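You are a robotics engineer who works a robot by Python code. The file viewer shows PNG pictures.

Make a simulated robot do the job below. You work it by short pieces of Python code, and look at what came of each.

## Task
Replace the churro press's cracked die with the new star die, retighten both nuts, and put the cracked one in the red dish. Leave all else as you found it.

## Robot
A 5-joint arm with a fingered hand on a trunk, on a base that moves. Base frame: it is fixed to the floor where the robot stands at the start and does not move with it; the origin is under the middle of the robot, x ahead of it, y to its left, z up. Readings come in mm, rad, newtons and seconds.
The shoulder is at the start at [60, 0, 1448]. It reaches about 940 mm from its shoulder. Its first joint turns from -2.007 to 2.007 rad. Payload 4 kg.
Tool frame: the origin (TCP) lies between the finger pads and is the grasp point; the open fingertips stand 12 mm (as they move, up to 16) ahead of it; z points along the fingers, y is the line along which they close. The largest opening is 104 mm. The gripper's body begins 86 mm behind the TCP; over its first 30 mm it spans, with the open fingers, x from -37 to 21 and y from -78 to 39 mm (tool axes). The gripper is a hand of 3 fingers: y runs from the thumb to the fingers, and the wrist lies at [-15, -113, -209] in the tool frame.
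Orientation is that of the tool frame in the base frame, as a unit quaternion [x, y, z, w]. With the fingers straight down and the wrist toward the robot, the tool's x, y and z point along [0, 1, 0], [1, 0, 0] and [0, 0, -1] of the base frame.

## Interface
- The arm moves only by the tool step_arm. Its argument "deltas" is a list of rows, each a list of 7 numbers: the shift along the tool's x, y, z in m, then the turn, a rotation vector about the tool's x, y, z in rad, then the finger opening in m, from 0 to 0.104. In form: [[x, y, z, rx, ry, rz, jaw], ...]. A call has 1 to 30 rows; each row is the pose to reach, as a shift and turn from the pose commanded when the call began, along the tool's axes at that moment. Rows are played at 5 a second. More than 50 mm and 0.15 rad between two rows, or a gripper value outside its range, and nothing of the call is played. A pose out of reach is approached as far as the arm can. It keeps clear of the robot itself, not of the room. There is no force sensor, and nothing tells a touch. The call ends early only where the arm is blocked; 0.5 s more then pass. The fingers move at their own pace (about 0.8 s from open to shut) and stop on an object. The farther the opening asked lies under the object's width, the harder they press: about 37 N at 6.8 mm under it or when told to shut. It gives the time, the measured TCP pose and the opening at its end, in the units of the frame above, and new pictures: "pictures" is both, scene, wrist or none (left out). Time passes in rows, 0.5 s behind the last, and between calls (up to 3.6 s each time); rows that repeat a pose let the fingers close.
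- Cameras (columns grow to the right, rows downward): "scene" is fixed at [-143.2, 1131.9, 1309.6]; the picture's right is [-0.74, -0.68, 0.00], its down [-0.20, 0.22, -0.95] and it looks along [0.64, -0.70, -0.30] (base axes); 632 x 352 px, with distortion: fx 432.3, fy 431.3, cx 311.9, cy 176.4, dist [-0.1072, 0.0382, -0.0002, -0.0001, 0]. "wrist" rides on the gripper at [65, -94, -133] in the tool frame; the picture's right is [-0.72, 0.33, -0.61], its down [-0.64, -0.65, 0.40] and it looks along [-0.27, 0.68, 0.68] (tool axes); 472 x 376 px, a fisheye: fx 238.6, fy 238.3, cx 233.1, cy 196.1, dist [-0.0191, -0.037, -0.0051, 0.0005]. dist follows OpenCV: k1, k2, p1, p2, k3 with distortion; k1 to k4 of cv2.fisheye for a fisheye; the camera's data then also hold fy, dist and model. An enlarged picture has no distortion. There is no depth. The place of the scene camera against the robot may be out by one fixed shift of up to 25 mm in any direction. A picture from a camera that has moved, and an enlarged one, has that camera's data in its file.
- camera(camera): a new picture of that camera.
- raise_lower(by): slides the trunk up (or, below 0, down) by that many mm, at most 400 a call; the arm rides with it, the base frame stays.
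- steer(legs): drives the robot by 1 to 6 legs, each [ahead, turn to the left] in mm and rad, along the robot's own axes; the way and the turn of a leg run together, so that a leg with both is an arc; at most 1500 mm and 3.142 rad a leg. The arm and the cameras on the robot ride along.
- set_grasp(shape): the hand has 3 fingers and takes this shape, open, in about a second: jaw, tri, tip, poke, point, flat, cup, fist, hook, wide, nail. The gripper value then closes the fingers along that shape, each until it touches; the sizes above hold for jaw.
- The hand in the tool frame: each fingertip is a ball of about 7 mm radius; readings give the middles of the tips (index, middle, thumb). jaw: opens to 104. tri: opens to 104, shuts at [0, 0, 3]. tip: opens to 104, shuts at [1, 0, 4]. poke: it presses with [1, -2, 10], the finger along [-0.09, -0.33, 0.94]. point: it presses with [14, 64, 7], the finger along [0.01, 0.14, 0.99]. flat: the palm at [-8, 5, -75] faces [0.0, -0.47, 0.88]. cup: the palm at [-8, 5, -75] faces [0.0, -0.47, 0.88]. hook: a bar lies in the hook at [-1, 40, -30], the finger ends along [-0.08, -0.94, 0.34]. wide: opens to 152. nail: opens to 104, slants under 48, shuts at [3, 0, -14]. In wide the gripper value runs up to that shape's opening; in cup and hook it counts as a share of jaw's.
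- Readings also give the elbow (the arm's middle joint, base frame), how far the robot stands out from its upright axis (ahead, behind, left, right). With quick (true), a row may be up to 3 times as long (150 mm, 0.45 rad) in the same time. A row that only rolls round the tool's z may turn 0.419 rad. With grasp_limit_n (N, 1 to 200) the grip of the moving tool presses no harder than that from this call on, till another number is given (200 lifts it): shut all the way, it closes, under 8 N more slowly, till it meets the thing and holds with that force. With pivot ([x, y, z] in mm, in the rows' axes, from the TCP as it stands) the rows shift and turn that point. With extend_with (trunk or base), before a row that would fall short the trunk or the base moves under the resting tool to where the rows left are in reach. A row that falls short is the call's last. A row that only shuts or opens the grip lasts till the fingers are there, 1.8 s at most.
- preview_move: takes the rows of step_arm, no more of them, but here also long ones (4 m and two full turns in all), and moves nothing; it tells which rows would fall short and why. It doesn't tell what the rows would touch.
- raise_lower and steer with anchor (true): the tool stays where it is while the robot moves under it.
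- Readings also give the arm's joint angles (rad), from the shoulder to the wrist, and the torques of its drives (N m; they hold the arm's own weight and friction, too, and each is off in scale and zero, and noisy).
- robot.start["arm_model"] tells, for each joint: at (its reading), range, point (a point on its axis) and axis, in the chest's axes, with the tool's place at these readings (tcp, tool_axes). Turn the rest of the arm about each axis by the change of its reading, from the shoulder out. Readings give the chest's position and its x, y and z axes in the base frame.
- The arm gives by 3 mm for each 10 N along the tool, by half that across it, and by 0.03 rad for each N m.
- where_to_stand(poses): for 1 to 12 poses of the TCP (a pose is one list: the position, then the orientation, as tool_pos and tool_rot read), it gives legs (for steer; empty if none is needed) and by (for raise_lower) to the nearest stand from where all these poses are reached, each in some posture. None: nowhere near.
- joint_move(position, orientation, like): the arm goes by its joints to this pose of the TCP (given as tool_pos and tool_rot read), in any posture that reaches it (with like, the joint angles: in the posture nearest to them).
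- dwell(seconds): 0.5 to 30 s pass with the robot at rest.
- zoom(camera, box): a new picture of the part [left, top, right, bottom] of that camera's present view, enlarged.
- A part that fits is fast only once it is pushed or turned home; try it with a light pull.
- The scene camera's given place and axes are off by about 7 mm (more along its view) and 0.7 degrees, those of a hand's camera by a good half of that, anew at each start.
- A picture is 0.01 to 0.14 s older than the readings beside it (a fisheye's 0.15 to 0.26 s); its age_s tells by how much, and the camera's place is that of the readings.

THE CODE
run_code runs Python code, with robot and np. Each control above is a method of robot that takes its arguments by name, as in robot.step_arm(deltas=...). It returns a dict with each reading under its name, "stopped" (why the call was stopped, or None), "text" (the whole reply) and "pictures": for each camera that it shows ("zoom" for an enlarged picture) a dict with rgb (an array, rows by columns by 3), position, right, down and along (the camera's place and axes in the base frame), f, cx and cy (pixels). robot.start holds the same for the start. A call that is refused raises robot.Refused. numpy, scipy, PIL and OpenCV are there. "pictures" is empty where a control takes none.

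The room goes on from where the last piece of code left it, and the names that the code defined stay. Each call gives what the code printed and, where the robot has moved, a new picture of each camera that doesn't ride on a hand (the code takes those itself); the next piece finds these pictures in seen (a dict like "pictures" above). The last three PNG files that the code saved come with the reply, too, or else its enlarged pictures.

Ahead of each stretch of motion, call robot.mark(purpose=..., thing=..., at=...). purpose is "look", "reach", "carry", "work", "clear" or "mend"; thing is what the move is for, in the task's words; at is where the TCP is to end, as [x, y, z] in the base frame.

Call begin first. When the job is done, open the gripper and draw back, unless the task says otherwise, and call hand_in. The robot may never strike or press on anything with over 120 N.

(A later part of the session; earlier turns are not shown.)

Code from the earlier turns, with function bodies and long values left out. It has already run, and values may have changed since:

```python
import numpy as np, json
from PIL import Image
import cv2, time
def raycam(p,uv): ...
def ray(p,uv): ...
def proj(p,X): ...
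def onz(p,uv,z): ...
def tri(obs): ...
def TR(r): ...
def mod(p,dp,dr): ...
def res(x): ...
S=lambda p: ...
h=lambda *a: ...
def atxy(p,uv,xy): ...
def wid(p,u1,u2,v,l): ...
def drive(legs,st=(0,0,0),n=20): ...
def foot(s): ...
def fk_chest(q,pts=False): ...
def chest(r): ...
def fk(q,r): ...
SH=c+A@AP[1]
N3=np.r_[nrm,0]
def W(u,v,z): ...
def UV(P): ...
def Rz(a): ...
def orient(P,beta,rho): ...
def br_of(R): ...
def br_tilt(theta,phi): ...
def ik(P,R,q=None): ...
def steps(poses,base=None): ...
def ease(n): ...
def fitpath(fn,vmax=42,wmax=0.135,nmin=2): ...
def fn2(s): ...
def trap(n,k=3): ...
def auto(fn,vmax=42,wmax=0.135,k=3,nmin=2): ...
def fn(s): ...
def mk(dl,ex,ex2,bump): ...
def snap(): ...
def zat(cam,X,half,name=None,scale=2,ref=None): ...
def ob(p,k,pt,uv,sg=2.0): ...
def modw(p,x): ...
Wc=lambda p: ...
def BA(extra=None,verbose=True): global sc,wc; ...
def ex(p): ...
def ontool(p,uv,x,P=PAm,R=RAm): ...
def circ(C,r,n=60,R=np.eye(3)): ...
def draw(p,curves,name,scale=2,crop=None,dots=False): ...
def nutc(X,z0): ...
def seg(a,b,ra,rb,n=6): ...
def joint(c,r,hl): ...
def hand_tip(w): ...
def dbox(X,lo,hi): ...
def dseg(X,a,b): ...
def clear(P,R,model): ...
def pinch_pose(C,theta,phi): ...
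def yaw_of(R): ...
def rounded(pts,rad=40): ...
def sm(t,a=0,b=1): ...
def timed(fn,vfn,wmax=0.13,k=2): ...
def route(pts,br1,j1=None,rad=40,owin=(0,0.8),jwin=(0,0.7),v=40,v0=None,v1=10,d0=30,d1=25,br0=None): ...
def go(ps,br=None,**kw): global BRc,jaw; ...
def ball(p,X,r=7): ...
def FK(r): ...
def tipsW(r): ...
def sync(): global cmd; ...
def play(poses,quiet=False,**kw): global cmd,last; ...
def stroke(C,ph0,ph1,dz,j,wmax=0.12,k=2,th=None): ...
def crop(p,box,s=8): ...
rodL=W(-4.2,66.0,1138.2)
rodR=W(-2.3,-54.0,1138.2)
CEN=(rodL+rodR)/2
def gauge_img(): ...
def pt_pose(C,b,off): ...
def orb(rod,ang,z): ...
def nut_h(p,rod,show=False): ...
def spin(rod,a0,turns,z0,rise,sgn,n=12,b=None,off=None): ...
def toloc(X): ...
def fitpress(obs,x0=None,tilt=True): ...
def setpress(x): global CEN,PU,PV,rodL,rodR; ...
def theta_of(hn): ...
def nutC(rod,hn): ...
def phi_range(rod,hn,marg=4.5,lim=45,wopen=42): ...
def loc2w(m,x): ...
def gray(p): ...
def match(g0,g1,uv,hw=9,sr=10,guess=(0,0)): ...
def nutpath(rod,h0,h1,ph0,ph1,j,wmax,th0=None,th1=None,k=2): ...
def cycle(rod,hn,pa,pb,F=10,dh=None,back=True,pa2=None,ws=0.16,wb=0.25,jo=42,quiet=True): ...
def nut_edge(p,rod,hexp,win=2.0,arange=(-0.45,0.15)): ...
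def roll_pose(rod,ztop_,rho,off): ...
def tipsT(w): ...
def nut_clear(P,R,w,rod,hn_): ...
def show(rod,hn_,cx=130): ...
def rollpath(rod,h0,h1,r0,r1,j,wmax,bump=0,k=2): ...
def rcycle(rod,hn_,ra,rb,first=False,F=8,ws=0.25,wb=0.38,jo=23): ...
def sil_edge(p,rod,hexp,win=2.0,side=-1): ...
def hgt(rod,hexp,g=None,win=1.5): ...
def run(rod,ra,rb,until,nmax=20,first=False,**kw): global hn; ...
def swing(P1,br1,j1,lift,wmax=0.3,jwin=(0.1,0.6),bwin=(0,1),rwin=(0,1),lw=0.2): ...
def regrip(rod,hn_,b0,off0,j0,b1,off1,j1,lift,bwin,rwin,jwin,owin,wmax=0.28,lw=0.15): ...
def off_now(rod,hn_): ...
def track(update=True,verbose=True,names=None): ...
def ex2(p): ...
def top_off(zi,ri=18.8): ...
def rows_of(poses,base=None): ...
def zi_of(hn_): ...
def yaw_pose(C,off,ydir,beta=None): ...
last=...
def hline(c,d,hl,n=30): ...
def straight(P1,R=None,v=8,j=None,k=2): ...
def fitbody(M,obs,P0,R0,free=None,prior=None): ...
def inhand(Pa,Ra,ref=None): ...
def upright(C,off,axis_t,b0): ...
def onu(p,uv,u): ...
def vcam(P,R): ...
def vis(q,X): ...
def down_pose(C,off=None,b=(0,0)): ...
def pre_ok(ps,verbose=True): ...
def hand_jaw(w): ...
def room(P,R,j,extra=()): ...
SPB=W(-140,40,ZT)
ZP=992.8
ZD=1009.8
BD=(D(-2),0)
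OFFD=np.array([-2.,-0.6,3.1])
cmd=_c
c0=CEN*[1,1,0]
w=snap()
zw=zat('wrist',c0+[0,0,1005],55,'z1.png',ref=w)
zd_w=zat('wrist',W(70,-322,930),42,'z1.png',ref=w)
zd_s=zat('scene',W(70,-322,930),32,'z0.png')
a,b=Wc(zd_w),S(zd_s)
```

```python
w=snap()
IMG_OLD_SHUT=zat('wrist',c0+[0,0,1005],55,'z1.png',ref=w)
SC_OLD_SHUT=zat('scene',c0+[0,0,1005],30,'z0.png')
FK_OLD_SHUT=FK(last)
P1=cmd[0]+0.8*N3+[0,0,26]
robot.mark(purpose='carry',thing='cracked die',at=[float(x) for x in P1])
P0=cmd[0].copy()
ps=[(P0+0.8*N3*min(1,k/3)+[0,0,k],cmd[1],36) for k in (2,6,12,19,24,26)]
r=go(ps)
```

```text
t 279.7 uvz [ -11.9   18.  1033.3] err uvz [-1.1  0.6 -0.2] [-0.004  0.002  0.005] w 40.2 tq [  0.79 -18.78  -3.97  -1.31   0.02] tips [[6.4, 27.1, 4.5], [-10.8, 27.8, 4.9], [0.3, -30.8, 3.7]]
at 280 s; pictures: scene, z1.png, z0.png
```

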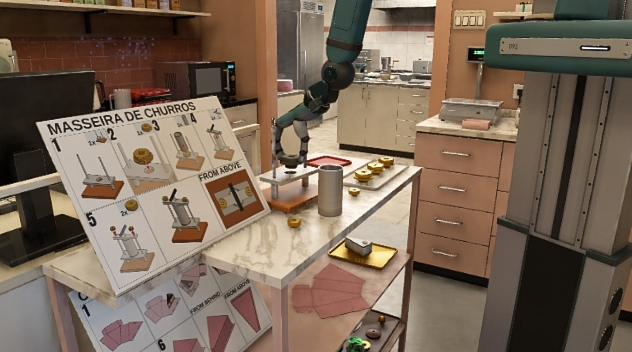

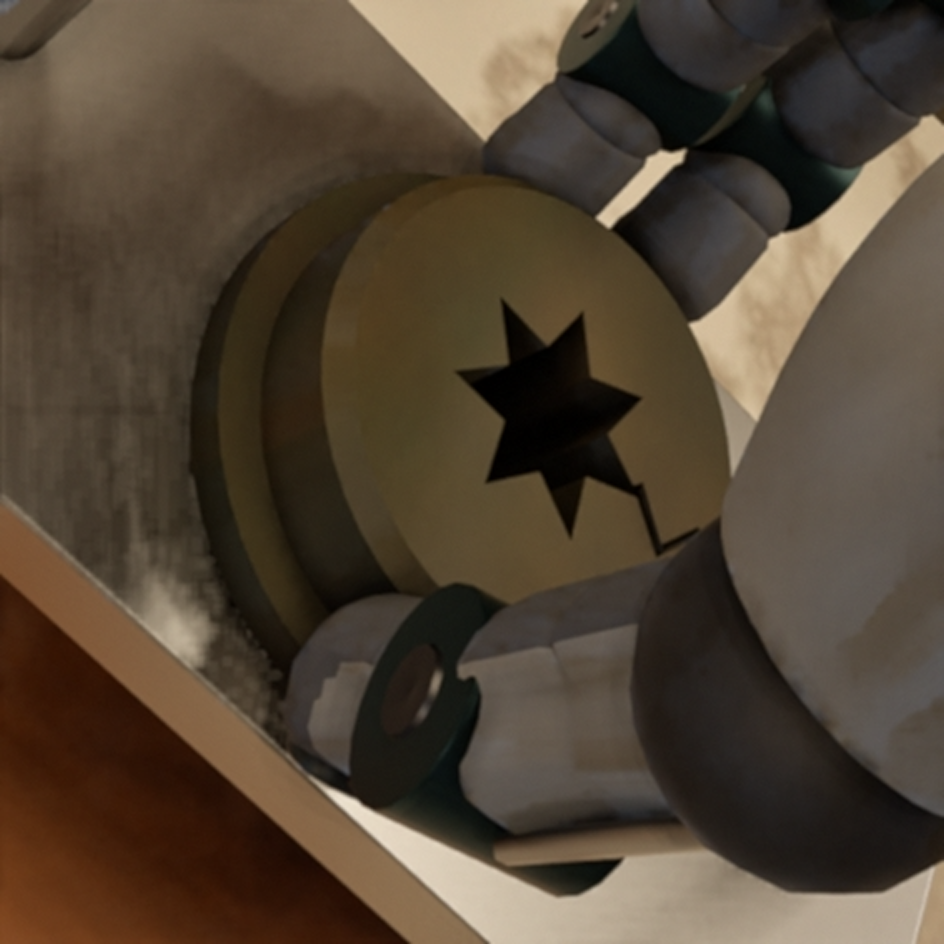

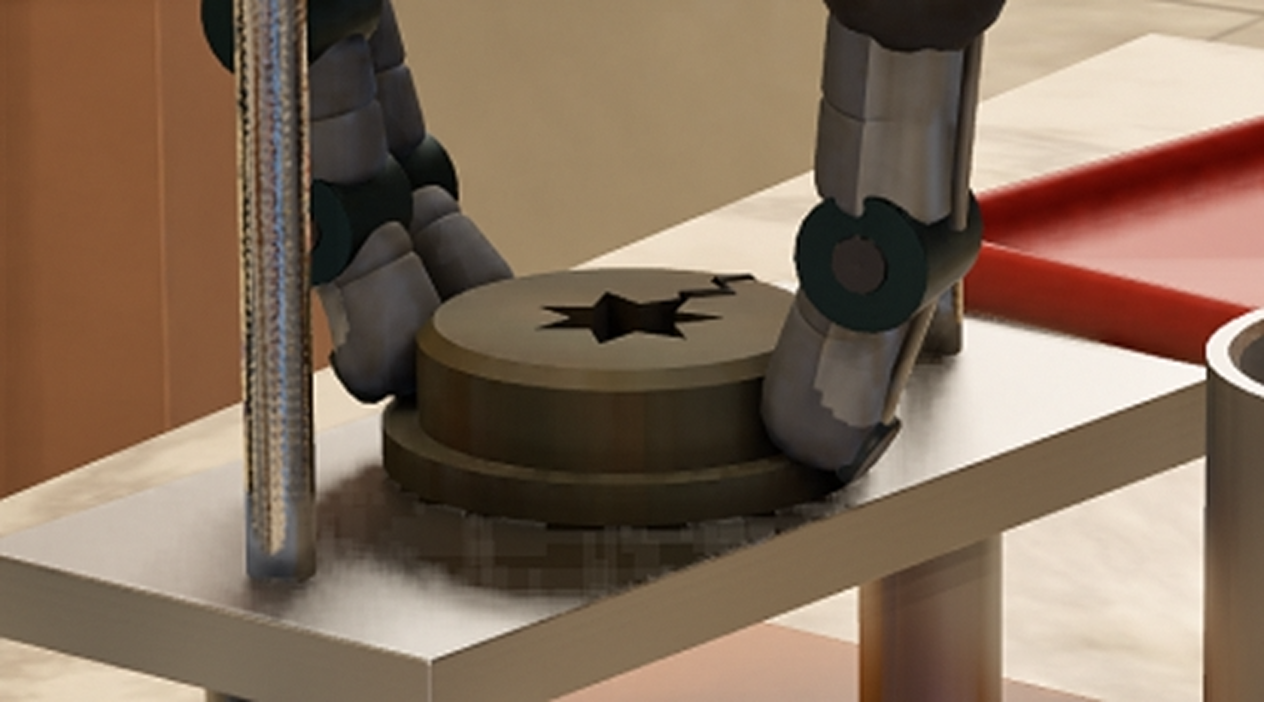

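```python
w=snap()
zw=zat('wrist',c0+[0,0,1020],70,'z1.png',ref=w)
zs=zat('scene',c0+[0,0,1015],30,'z0.png')
draw(S(zs),[circ(c0+[0,0,ZD+26],22.7),circ(c0+[0,0,ZP+26],29),circ(c0+[0,0,ZP+26-12],15),circ(c0+[0,0,ZP],16)],'z0.png')
DISH=W(71,-323,925)
print(np.hypot(*(DISH-SH)[:2]))
```

```text
712.510250891916
at 280 s; pictures: z1.png, z0.png
```

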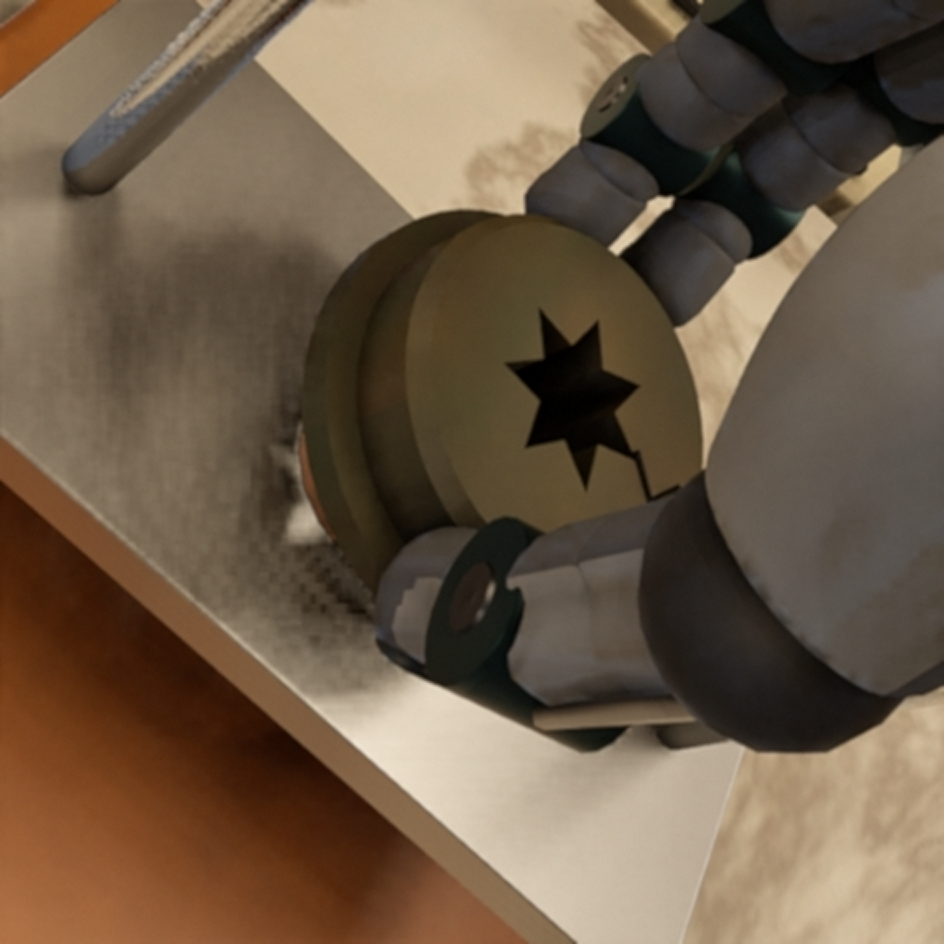

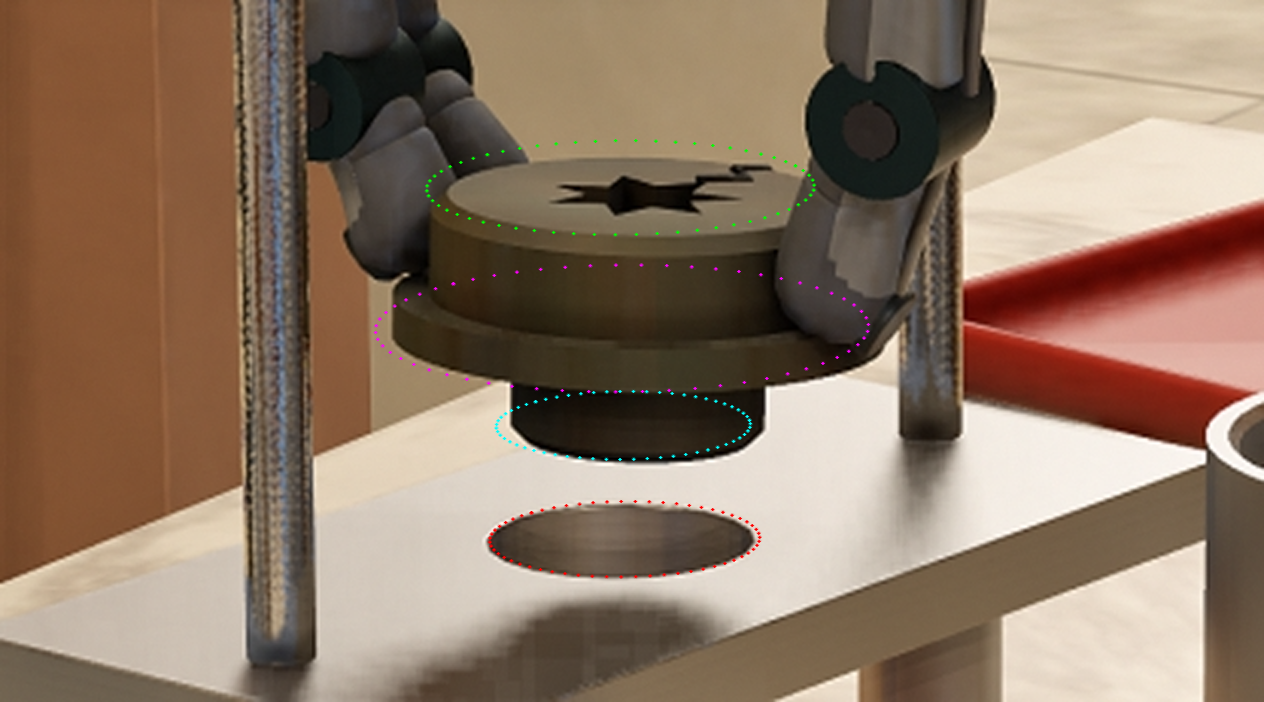

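```python
def die_pts():
    o=[]
    for r_,z_ in ((24.5,-2.3),(29,10),(29,14.8),(15,26.8)):
        o+=[[-2+r_*np.cos(a),-2+r_*np.sin(a),z_] for a in np.linspace(0,2*np.pi,16,endpoint=False)]
    return np.array(o)
def dbar(X,rd):
    rr=np.hypot(*(X-SPB)[:,:2].T);dz=X[:,2]-1033.2
    return (np.hypot(np.maximum(rr-29,0),np.maximum(dz,0))-rd).min()
def chk(ps,die=True):
    for P,R,j in ps:
        c,rd=hand_jaw(max(j,43));X=P+c@R.T;Xd=P+die_pts()@R.T
        print(UV(P).round(0),round(j),room(P,R,max(j,43)),dbar(X,rd).round(1),(dbar(Xd,0).round(1),min((dseg(Xd,q,q-[0,0,145])-4).min() for q in (rodL,rodR)).round(1),Xd[:,2].min().round(1)) if die else '')
Pdish,Rdish=pt_pose(DISH*[1,1,0]+[0,0,925+26.8+10-3.1],BD,OFFD)
ps=route([W(-45,14,1056),W(-100,0,1060),W(-100,-100,1045),Pdish+[0,0,45],Pdish],BD,rad=40,v=36,v0=12,v1=10,d0=15,d1=10)
chk(ps);print(pre_ok(ps))
```

```text
[ -16.   17. 1037.] 36 [101.8  21.2  95.3] 53.6 (np.float64(67.9), np.float64(26.2), np.float64(1009.3))
[ -26.   16. 1043.] 36 [107.8  22.7  99.9] 47.1 (np.float64(58.0), np.float64(26.3), np.float64(1015.3))
[ -42.   13. 1050.] 36 [115.3  24.3 108. ] 39.2 (np.float64(43.4), np.float64(27.9), np.float64(1022.8))
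[ -68.    8. 1058.] 36 [122.7  24.9 126.3] 23.2 (np.float64(21.8), np.float64(39.0), np.float64(1030.2))
[ -95.  -12. 1058.] 36 [122.8  28.1 157.8] 24.0 (np.float64(14.3), np.float64(51.2), np.float64(1030.3))
[-100.  -46. 1053.] 36 [118.2  30.  190.1] 48.8 (np.float64(38.5), np.float64(51.1), np.float64(1025.7))
[ -98.  -80. 1048.] 36 [113.   38.9 221.7] 77.9 (np.float64(70.7), np.float64(57.6), np.float64(1020.5))
[ -87. -113. 1043.] 36 [107.8  63.7 250.1] 106.5 (np.float64(105.2), np.float64(67.3), np.float64(1015.3))
[ -68. -141. 1038.] 36 [103.   85.  262.8] 129.0 (np.float64(138.1), np.float64(78.8), np.float64(1010.5))
[ -46. -169. 1033.] 36 [ 98.3  85.1 260.3] 136.5 (np.float64(171.1), np.float64(96.6), np.float64(1005.8))
[ -25. -196. 1028.] 36 [ 93.6  72.  262.4] 150.3 (np.float64(204.7), np.float64(120.5), np.float64(1001.1))
[  -4. -223. 1024.] 36 [ 88.9  70.8 268.8] 169.5 (np.float64(238.6), np.float64(147.8), np.float64(996.3))
[  17. -251. 1019.] 36 [ 84.1  81.9 279.3] 192.8 (np.float64(272.8), np.float64(177.9), np.float64(991.6))
[  39. -278. 1014.] 36 [ 79.4 102.2 293.5] 219.0 (np.float64(307.1), np.float64(208.3), np.float64(986.9))
[  59. -304. 1007.] 36 [ 72.2 126.9 309.9] 245.0 (np.float64(339.9), np.float64(238.6), np.float64(979.7))
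[  69. -318.  991.] 36 [ 55.8 140.8 318.4] 254.3 (np.float64(356.5), np.float64(254.6), np.float64(963.3))
[  72. -321.  977.] 36 [ 41.7 144.4 320.4] 253.9 (np.float64(360.7), np.float64(259.7), np.float64(949.2))
[  72. -321.  967.] 36 [ 31.8 145.  320.4] 251.9 (np.float64(361.3), np.float64(261.5), np.float64(939.3))
[  72. -321.  962.] 36 [ 27.  145.  320.3] 250.7 (np.float64(361.3), np.float64(262.2), np.float64(934.4))
True
at 280 s; pictures: scene
```

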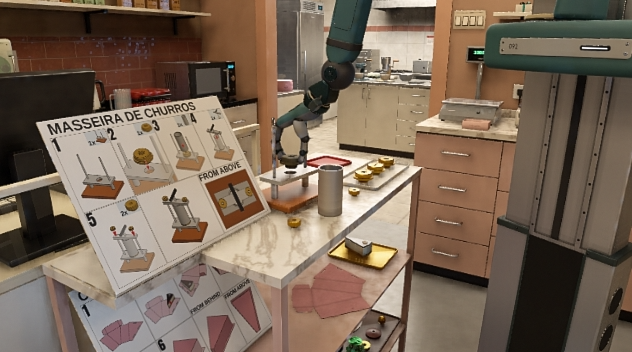

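```python
robot.mark(purpose='carry',thing='cracked die',at=[float(x) for x in Pdish-[0,0,10]])
r=go(ps,BD)
```

```text
t 283.9 uvz [  71.8 -320.8  959.6] err uvz [-0.6  0.7 -2.2] [-0.003  0.003  0.005] w 38.9 tq [  1.02 -23.29  -6.65  -1.47   0.  ] tips [[6.4, 27.1, 4.5], [-11.1, 25.4, 3.5], [1.0, -32.1, 2.8]]
at 284 s; pictures: scene
```

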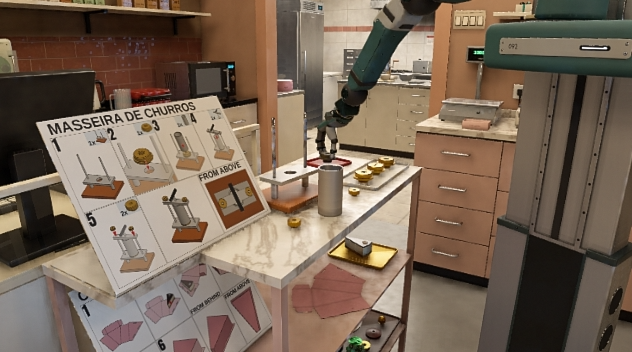

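```python
w=snap()
zs=zat('scene',DISH+[0,0,15],24,'z0.png')
Pm,Rm=FK(last);cc=Pm+Rm@[-2,-2.5,0]
draw(S(zs),[circ(cc+[0,0,2.3],22.7),circ(cc-[0,0,14.8],29),circ(cc-[0,0,26.8],15),circ(np.r_[cc[:2],925],15)],'z0.png')
zw=zat('wrist',Pm-[0,0,10],90,'z1.png',ref=w)
draw(Wc(zw),[circ(cc+[0,0,2.3],22.7),circ(cc-[0,0,14.8],29)],'z1.png')
```

```text
at 284 s; pictures: z0.png, z1.png
```

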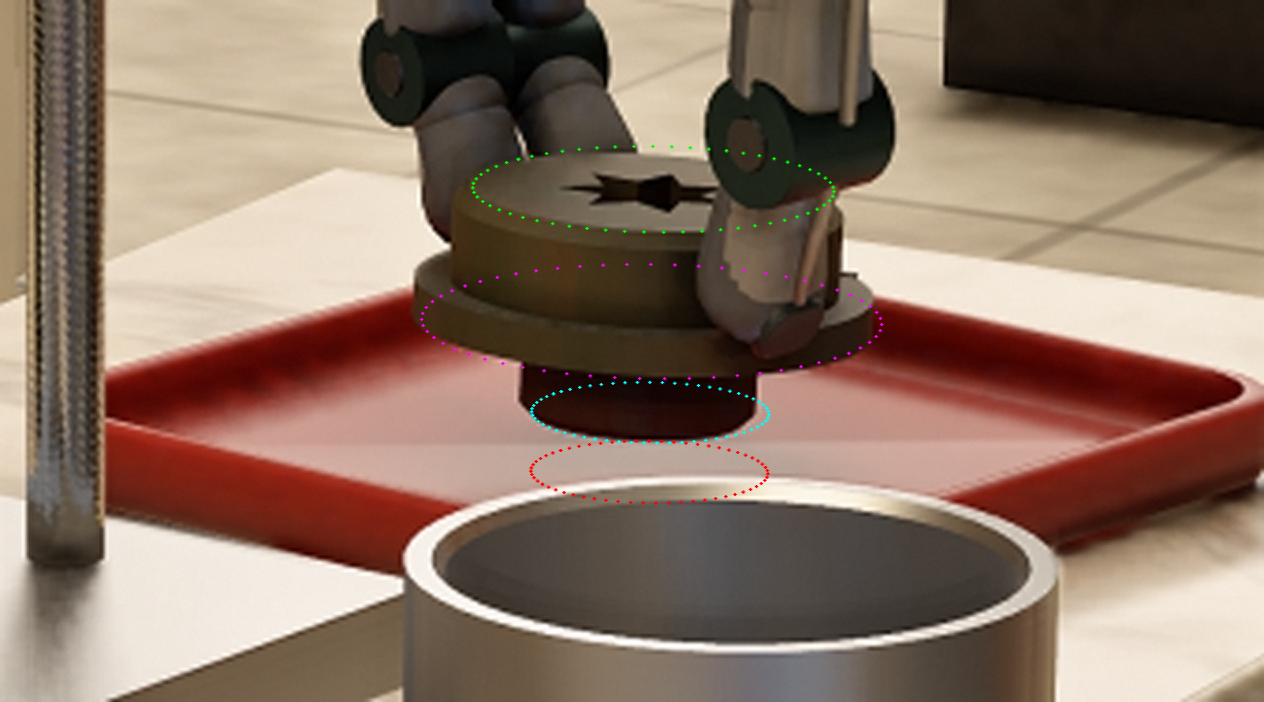

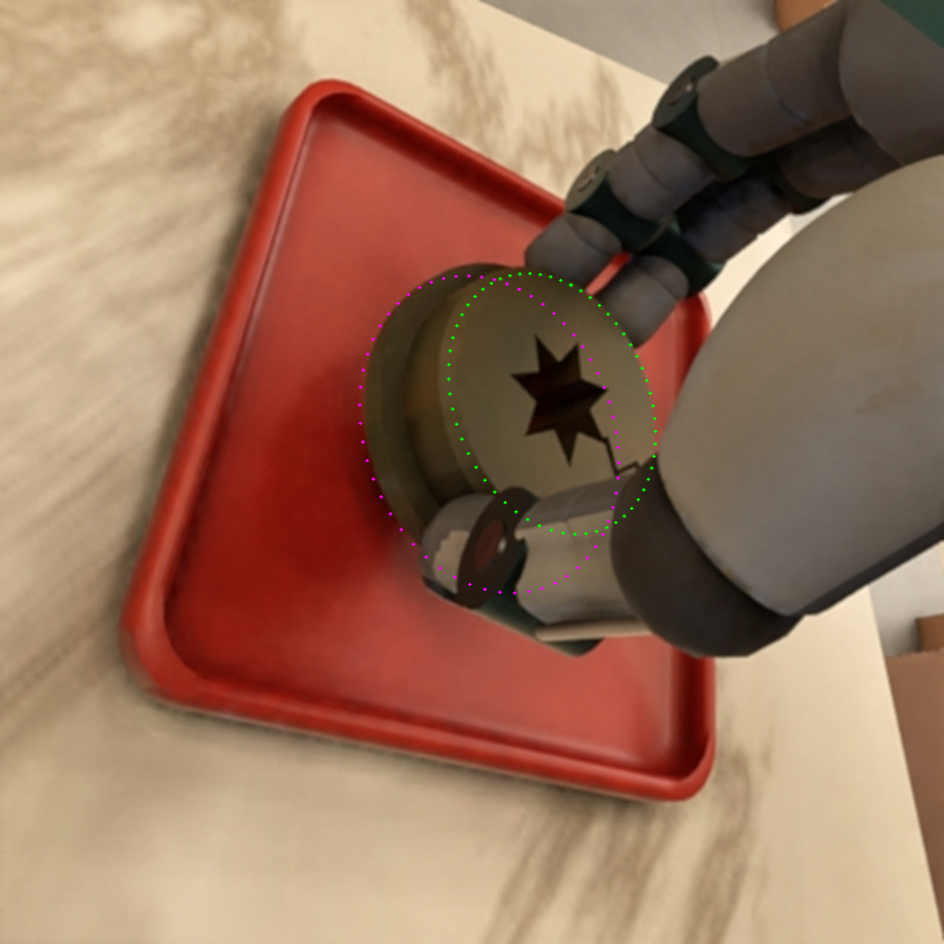

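```python
P0=cmd[0].copy()
ps=[(P0-[0,0,k],cmd[1],36) for k in (3.5,6.5,8.3,9.3)]
r=go(ps)
zs=zat('scene',DISH+[0,0,15],24,'z0.png')
```

```text
t 285.1 uvz [  73.2 -321.4  952.8] err uvz [0.8 0.1 0.3] [-0.003  0.     0.005] w 38.8 tq [  1.39 -21.72  -6.2   -1.06  -0.04] tips [[5.7, 25.7, 4.2], [-11.1, 25.4, 3.5], [1.0, -32.1, 2.8]]
at 285 s; pictures: scene, z0.png
```

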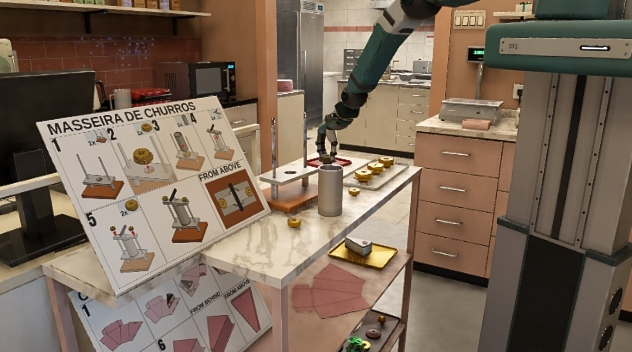

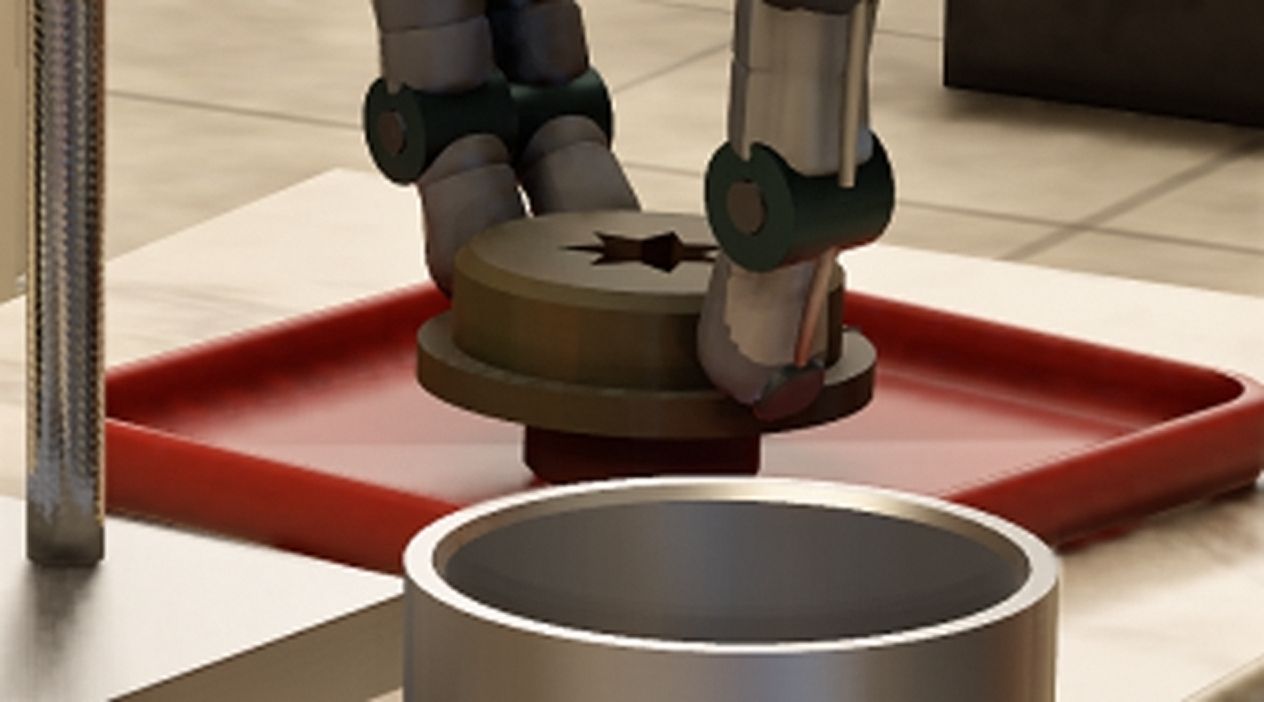

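```python
P0=cmd[0].copy()
robot.mark(purpose='clear',thing='cracked die',at=[float(x) for x in P0])
r=go([(P0,cmd[1],70)])
STAR=W(-109.9,-209.3,953.1)
OFFD=np.array([-2.,-1.4,3.1])
Ps,Rs=pt_pose(STAR-[0,0,5.2],BD,OFFD)
ps=route([P0+[0,0,45],Ps+[0,0,48],Ps],BD,70,rad=28,v=38,v0=12,v1=9,d0=10,d1=15)
print([UV(p[0]).round(0).tolist() for p in ps])
robot.mark(purpose='reach',thing='new star die',at=[float(x) for x in Ps])
if pre_ok(ps): r=go(ps,BD)
```

```text
t 286.3 uvz [  73.1 -321.5  952.3] err uvz [ 0.7  0.  -0.2] [-0.003 -0.001  0.005] w 71.1 tq [  0.91 -21.15  -5.87  -0.94  -0.01] tips [[5.7, 42.5, 4.9], [-11.3, 42.7, 4.2], [1.2, -43.5, 2.9]]
[[72.0, -321.0, 958.0], [72.0, -321.0, 972.0], [66.0, -318.0, 991.0], [39.0, -301.0, 998.0], [8.0, -281.0, 998.0], [-23.0, -262.0, 998.0], [-54.0, -242.0, 999.0], [-85.0, -223.0, 999.0], [-104.0, -211.0, 989.0], [-108.0, -208.0, 974.0], [-108.0, -208.0, 964.0], [-108.0, -208.0, 955.0], [-108.0, -208.0, 951.0]]
t 289.4 uvz [-107.2 -208.5  950.9] err uvz [ 0.7 -0.4 -0.1] [ 0.001 -0.004 -0.003] w 70.3 tq [  0.92 -16.43  -1.73  -1.06  -0.01] tips [[5.7, 42.5, 4.9], [-11.3, 42.7, 4.2], [-0.1, -43.1, 2.8]]
at 289 s; pictures: scene
```

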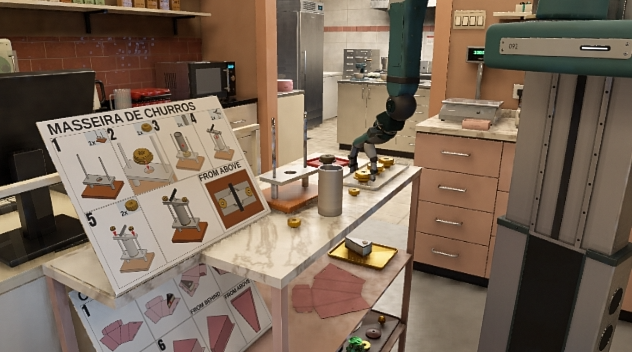

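```python
w=snap()
zs=zat('scene',STAR-[0,0,5],30,'z0.png')
cv=[circ(STAR,22.7),circ(STAR-[0,0,12.3],29)]
draw(S(zs),cv,'z0.png')
zw=zat('wrist',STAR-[0,0,5],55,'z1.png',ref=w)
draw(Wc(zw),cv,'z1.png')
zd=zat('scene',DISH+[0,0,15],24,'z2.png')
```

```text
at 289 s; pictures: z0.png, z1.png, z2.png
```

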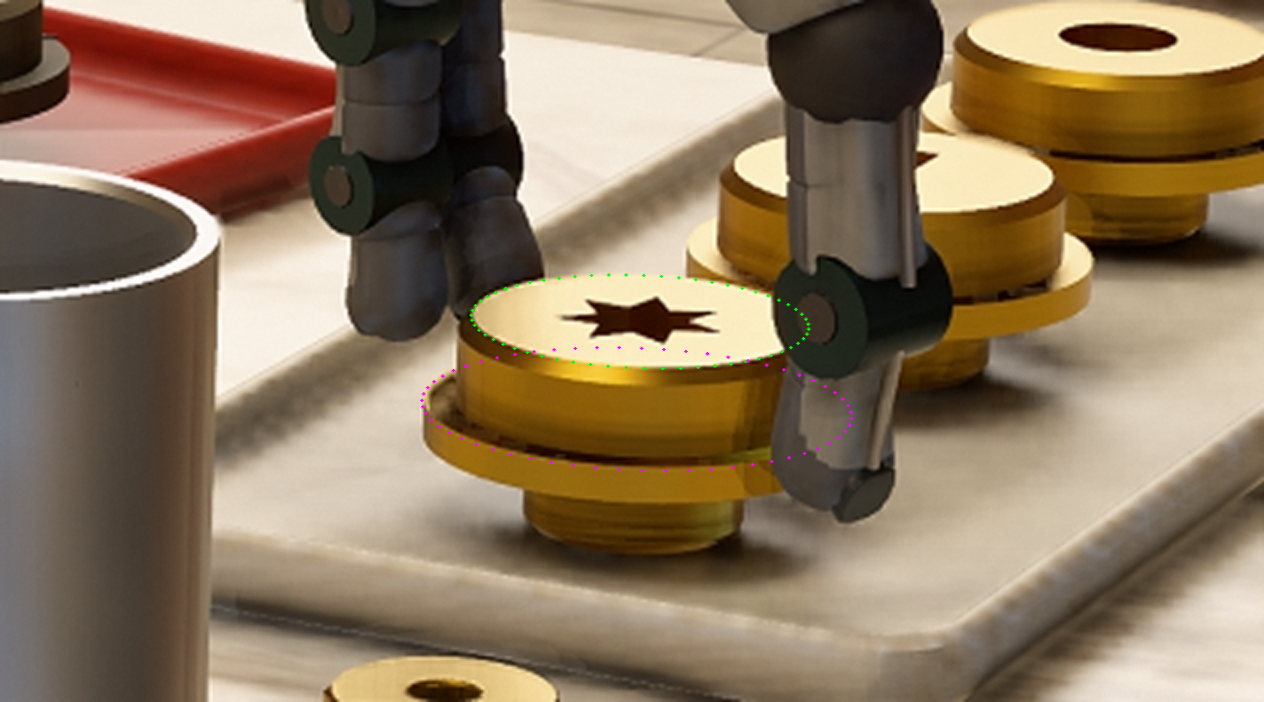

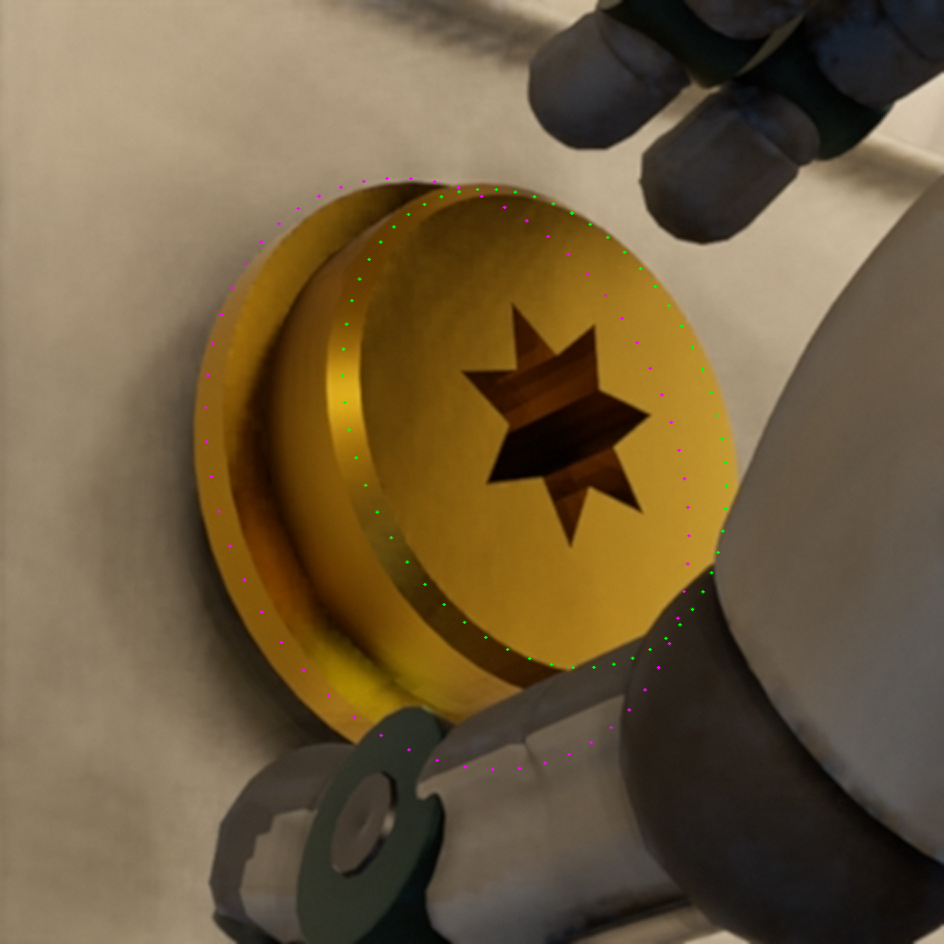

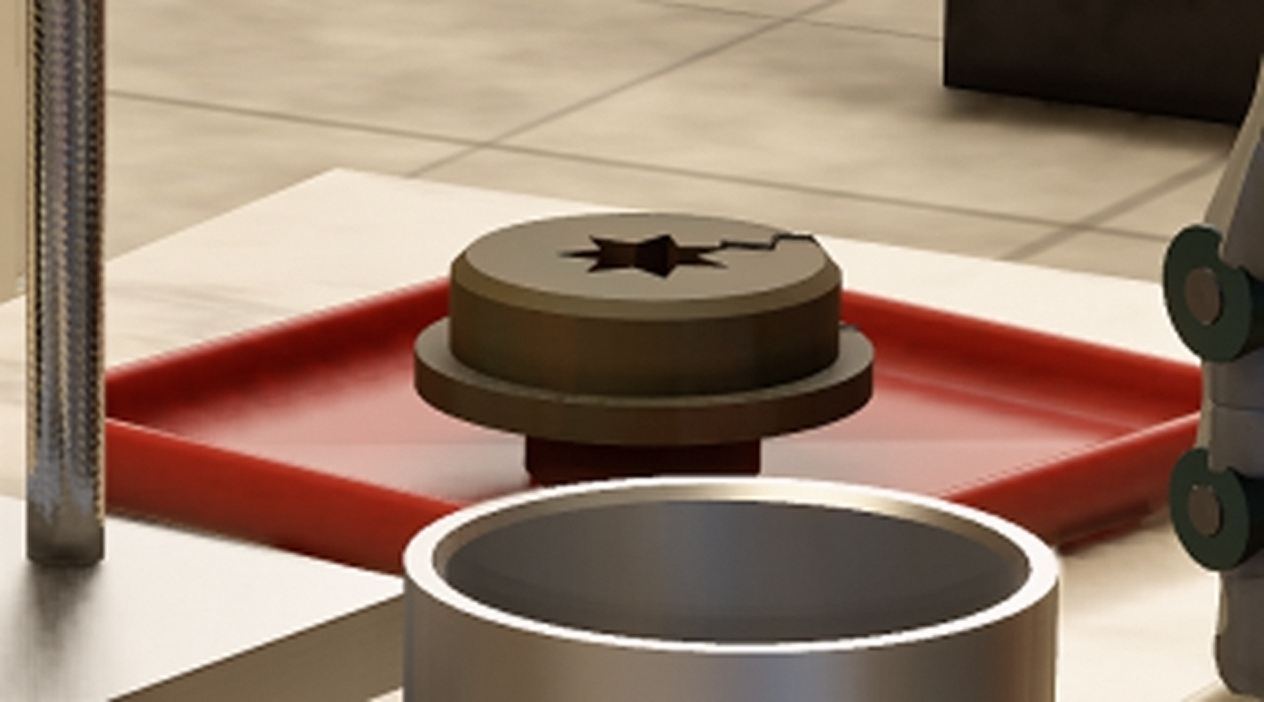

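```python
P0=cmd[0]+cmd[1]@[-1.2,0,0];R0=orient(P0,*BD)
r=go([(P0,R0,60),(P0,R0,36)],grasp_limit_n=18)
P1=P0+[0,0,30]
robot.mark(purpose='carry',thing='new star die',at=[float(x) for x in P1])
r=go([(P0+[0,0,k],R0,36) for k in (3,9,18,26,30)])
```

```text
t 290.7 uvz [-108.  -209.2  951. ] err uvz [ 0.4 -0.1  0. ] [ 0.001 -0.001 -0.002] w 44.7 tq [  0.83 -16.85  -1.5   -0.81  -0.05] tips [[5.8, 29.8, 3.9], [-11.3, 28.2, 4.4], [0.3, -30.1, 3.2]]
t 292.2 uvz [-107.8 -208.2  980.2] err uvz [ 0.6  0.9 -0.8] [ 0.001 -0.002  0.001] w 40.5 tq [  0.78 -18.27  -1.93  -1.4    0.01] tips [[6.7, 27.8, 3.7], [-10.7, 27.8, 4.1], [-0.3, -29.3, 3.2]]
at 292 s; pictures: scene
```

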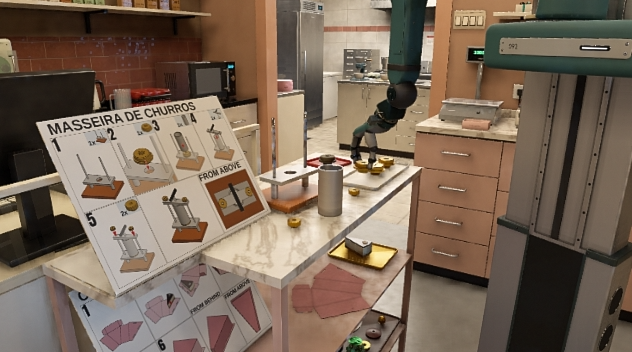

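```python
w=snap()
Pm,Rm=FK(last);cc=Pm+Rm@[-2,-1.4,0]
cv=[circ(cc+[0,0,2.1],22.7),circ(cc-[0,0,10.2],29),circ(cc-[0,0,26.8],13.3)]
zs=zat('scene',cc-[0,0,10],20,'z0.png');draw(S(zs),cv,'z0.png')
zw=zat('wrist',cc-[0,0,3],55,'z1.png',ref=w);draw(Wc(zw),cv[:2],'z1.png')
Pin,Rin=pt_pose(np.r_[CEN[:2],1004.6+20],BD,OFFD)
ps=route([W(-105,-100,1050),W(-98,-2,1062),W(-45,14,1058),Pin+[0,0,14],Pin],BD,rad=35,v=34,v0=15,v1=8,d0=15,d1=10)
chk(ps);print(pre_ok(ps))
```

```text
[-108. -203.  985.] 36 [ 50.2 137.3 296.8] 120.2 (np.float64(188.2), np.float64(152.5), np.float64(957.7))
[-108. -189.  994.] 36 [ 58.8 135.9 292.6] 117.5 (np.float64(174.7), np.float64(140.1), np.float64(966.3))
[-107. -168. 1007.] 36 [ 72.4 124.8 287.3] 116.3 (np.float64(153.4), np.float64(121.6), np.float64(979.9))
[-106. -139. 1025.] 36 [ 90.5  97.5 280.7] 120.6 (np.float64(125.4), np.float64(98.7), np.float64(998.0))
[-105. -110. 1042.] 36 [107.2  68.2 252.6] 102.3 (np.float64(96.8), np.float64(78.5), np.float64(1014.6))
[-103.  -77. 1052.] 36 [117.4  40.7 221.5] 76.9 (np.float64(66.4), np.float64(61.3), np.float64(1024.9))
[-101.  -44. 1057.] 36 [122.   31.4 189.4] 48.1 (np.float64(37.0), np.float64(51.9), np.float64(1029.5))
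[ -94.  -11. 1060.] 36 [125.4  26.9 157.2] 25.7 (np.float64(16.4), np.float64(50.0), np.float64(1032.9))
[ -67.    7. 1060.] 36 [124.7  24.  126.6] 25.6 (np.float64(24.1), np.float64(37.5), np.float64(1032.2))
[ -39.   14. 1054.] 36 [119.2  25.2 106.8] 43.1 (np.float64(46.2), np.float64(27.5), np.float64(1026.7))
[ -22.   16. 1047.] 36 [111.8  23.4  98.6] 52.0 (np.float64(61.6), np.float64(26.0), np.float64(1019.3))
[ -14.   17. 1039.] 36 [104.2  21.4  95. ] 55.8 (np.float64(69.3), np.float64(26.4), np.float64(1011.7))
[ -11.   17. 1032.] 36 [96.9 20.3 93.6] 56.3 (np.float64(72.3), np.float64(27.2), np.float64(1004.3))
[ -11.   17. 1028.] 36 [92.9 20.2 93.4] 55.8 (np.float64(72.6), np.float64(27.3), np.float64(1000.4))
True
at 292 s; pictures: scene, z0.png, z1.png
```

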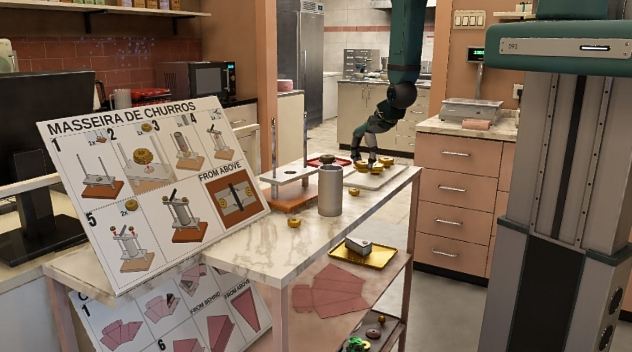

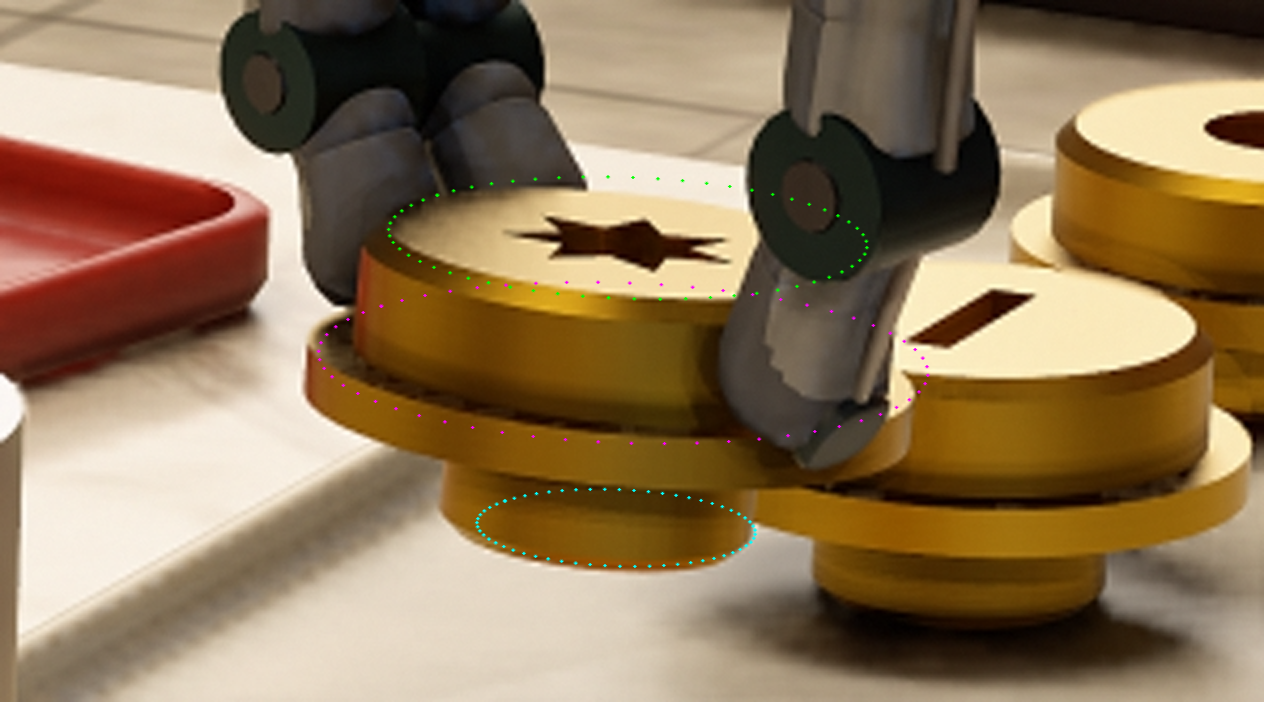

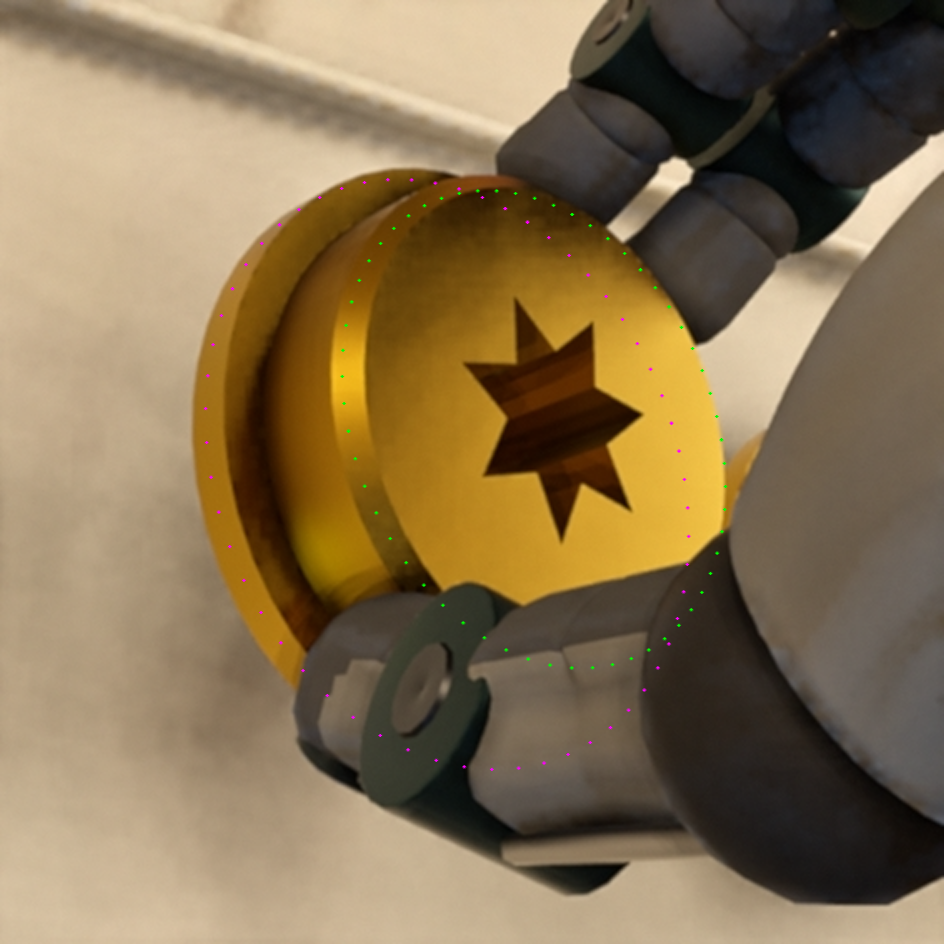

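```python
robot.mark(purpose='carry',thing='new star die',at=[float(x) for x in Pin-[0,0,20]])
r=go(ps,BD)
```

```text
t 295.4 uvz [ -11.    17.2 1027.9] err uvz [-0.2 -0.2  0.2] [ 0.002 -0.002 -0.003] w 40.0 tq [  1.05 -19.31  -3.32  -1.5    0.01] tips [[6.7, 27.8, 3.7], [-10.7, 27.8, 4.1], [-0.3, -29.3, 3.2]]
at 295 s; pictures: scene
```

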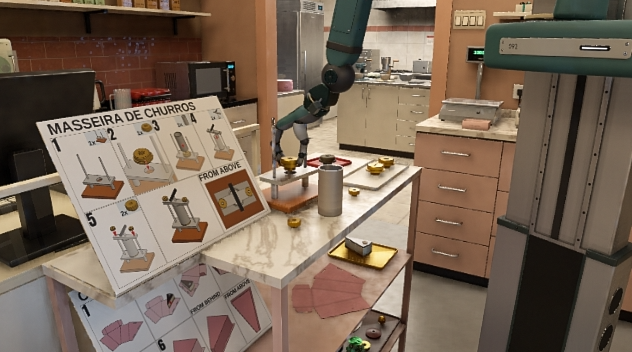

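```python
w=snap()
Pm,Rm=FK(last);cc=Pm+Rm@[-2,-1.4,0]
cv=[circ(cc+[0,0,2.1],22.7),circ(cc-[0,0,10.2],29),circ(cc-[0,0,26.8],13.3),circ(c0+[0,0,ZP],16)]
zs=zat('scene',cc-[0,0,16],20,'z0.png');draw(S(zs),cv,'z0.png')
zw=zat('wrist',cc-[0,0,8],55,'z1.png',ref=w);draw(Wc(zw),cv,'z1.png')
print(UV(cc),UV(CEN))
```

```text
[ -12.408   15.184 1027.885] [ -12.092   15.38  1138.2  ]
at 295 s; pictures: z0.png, z1.png
```

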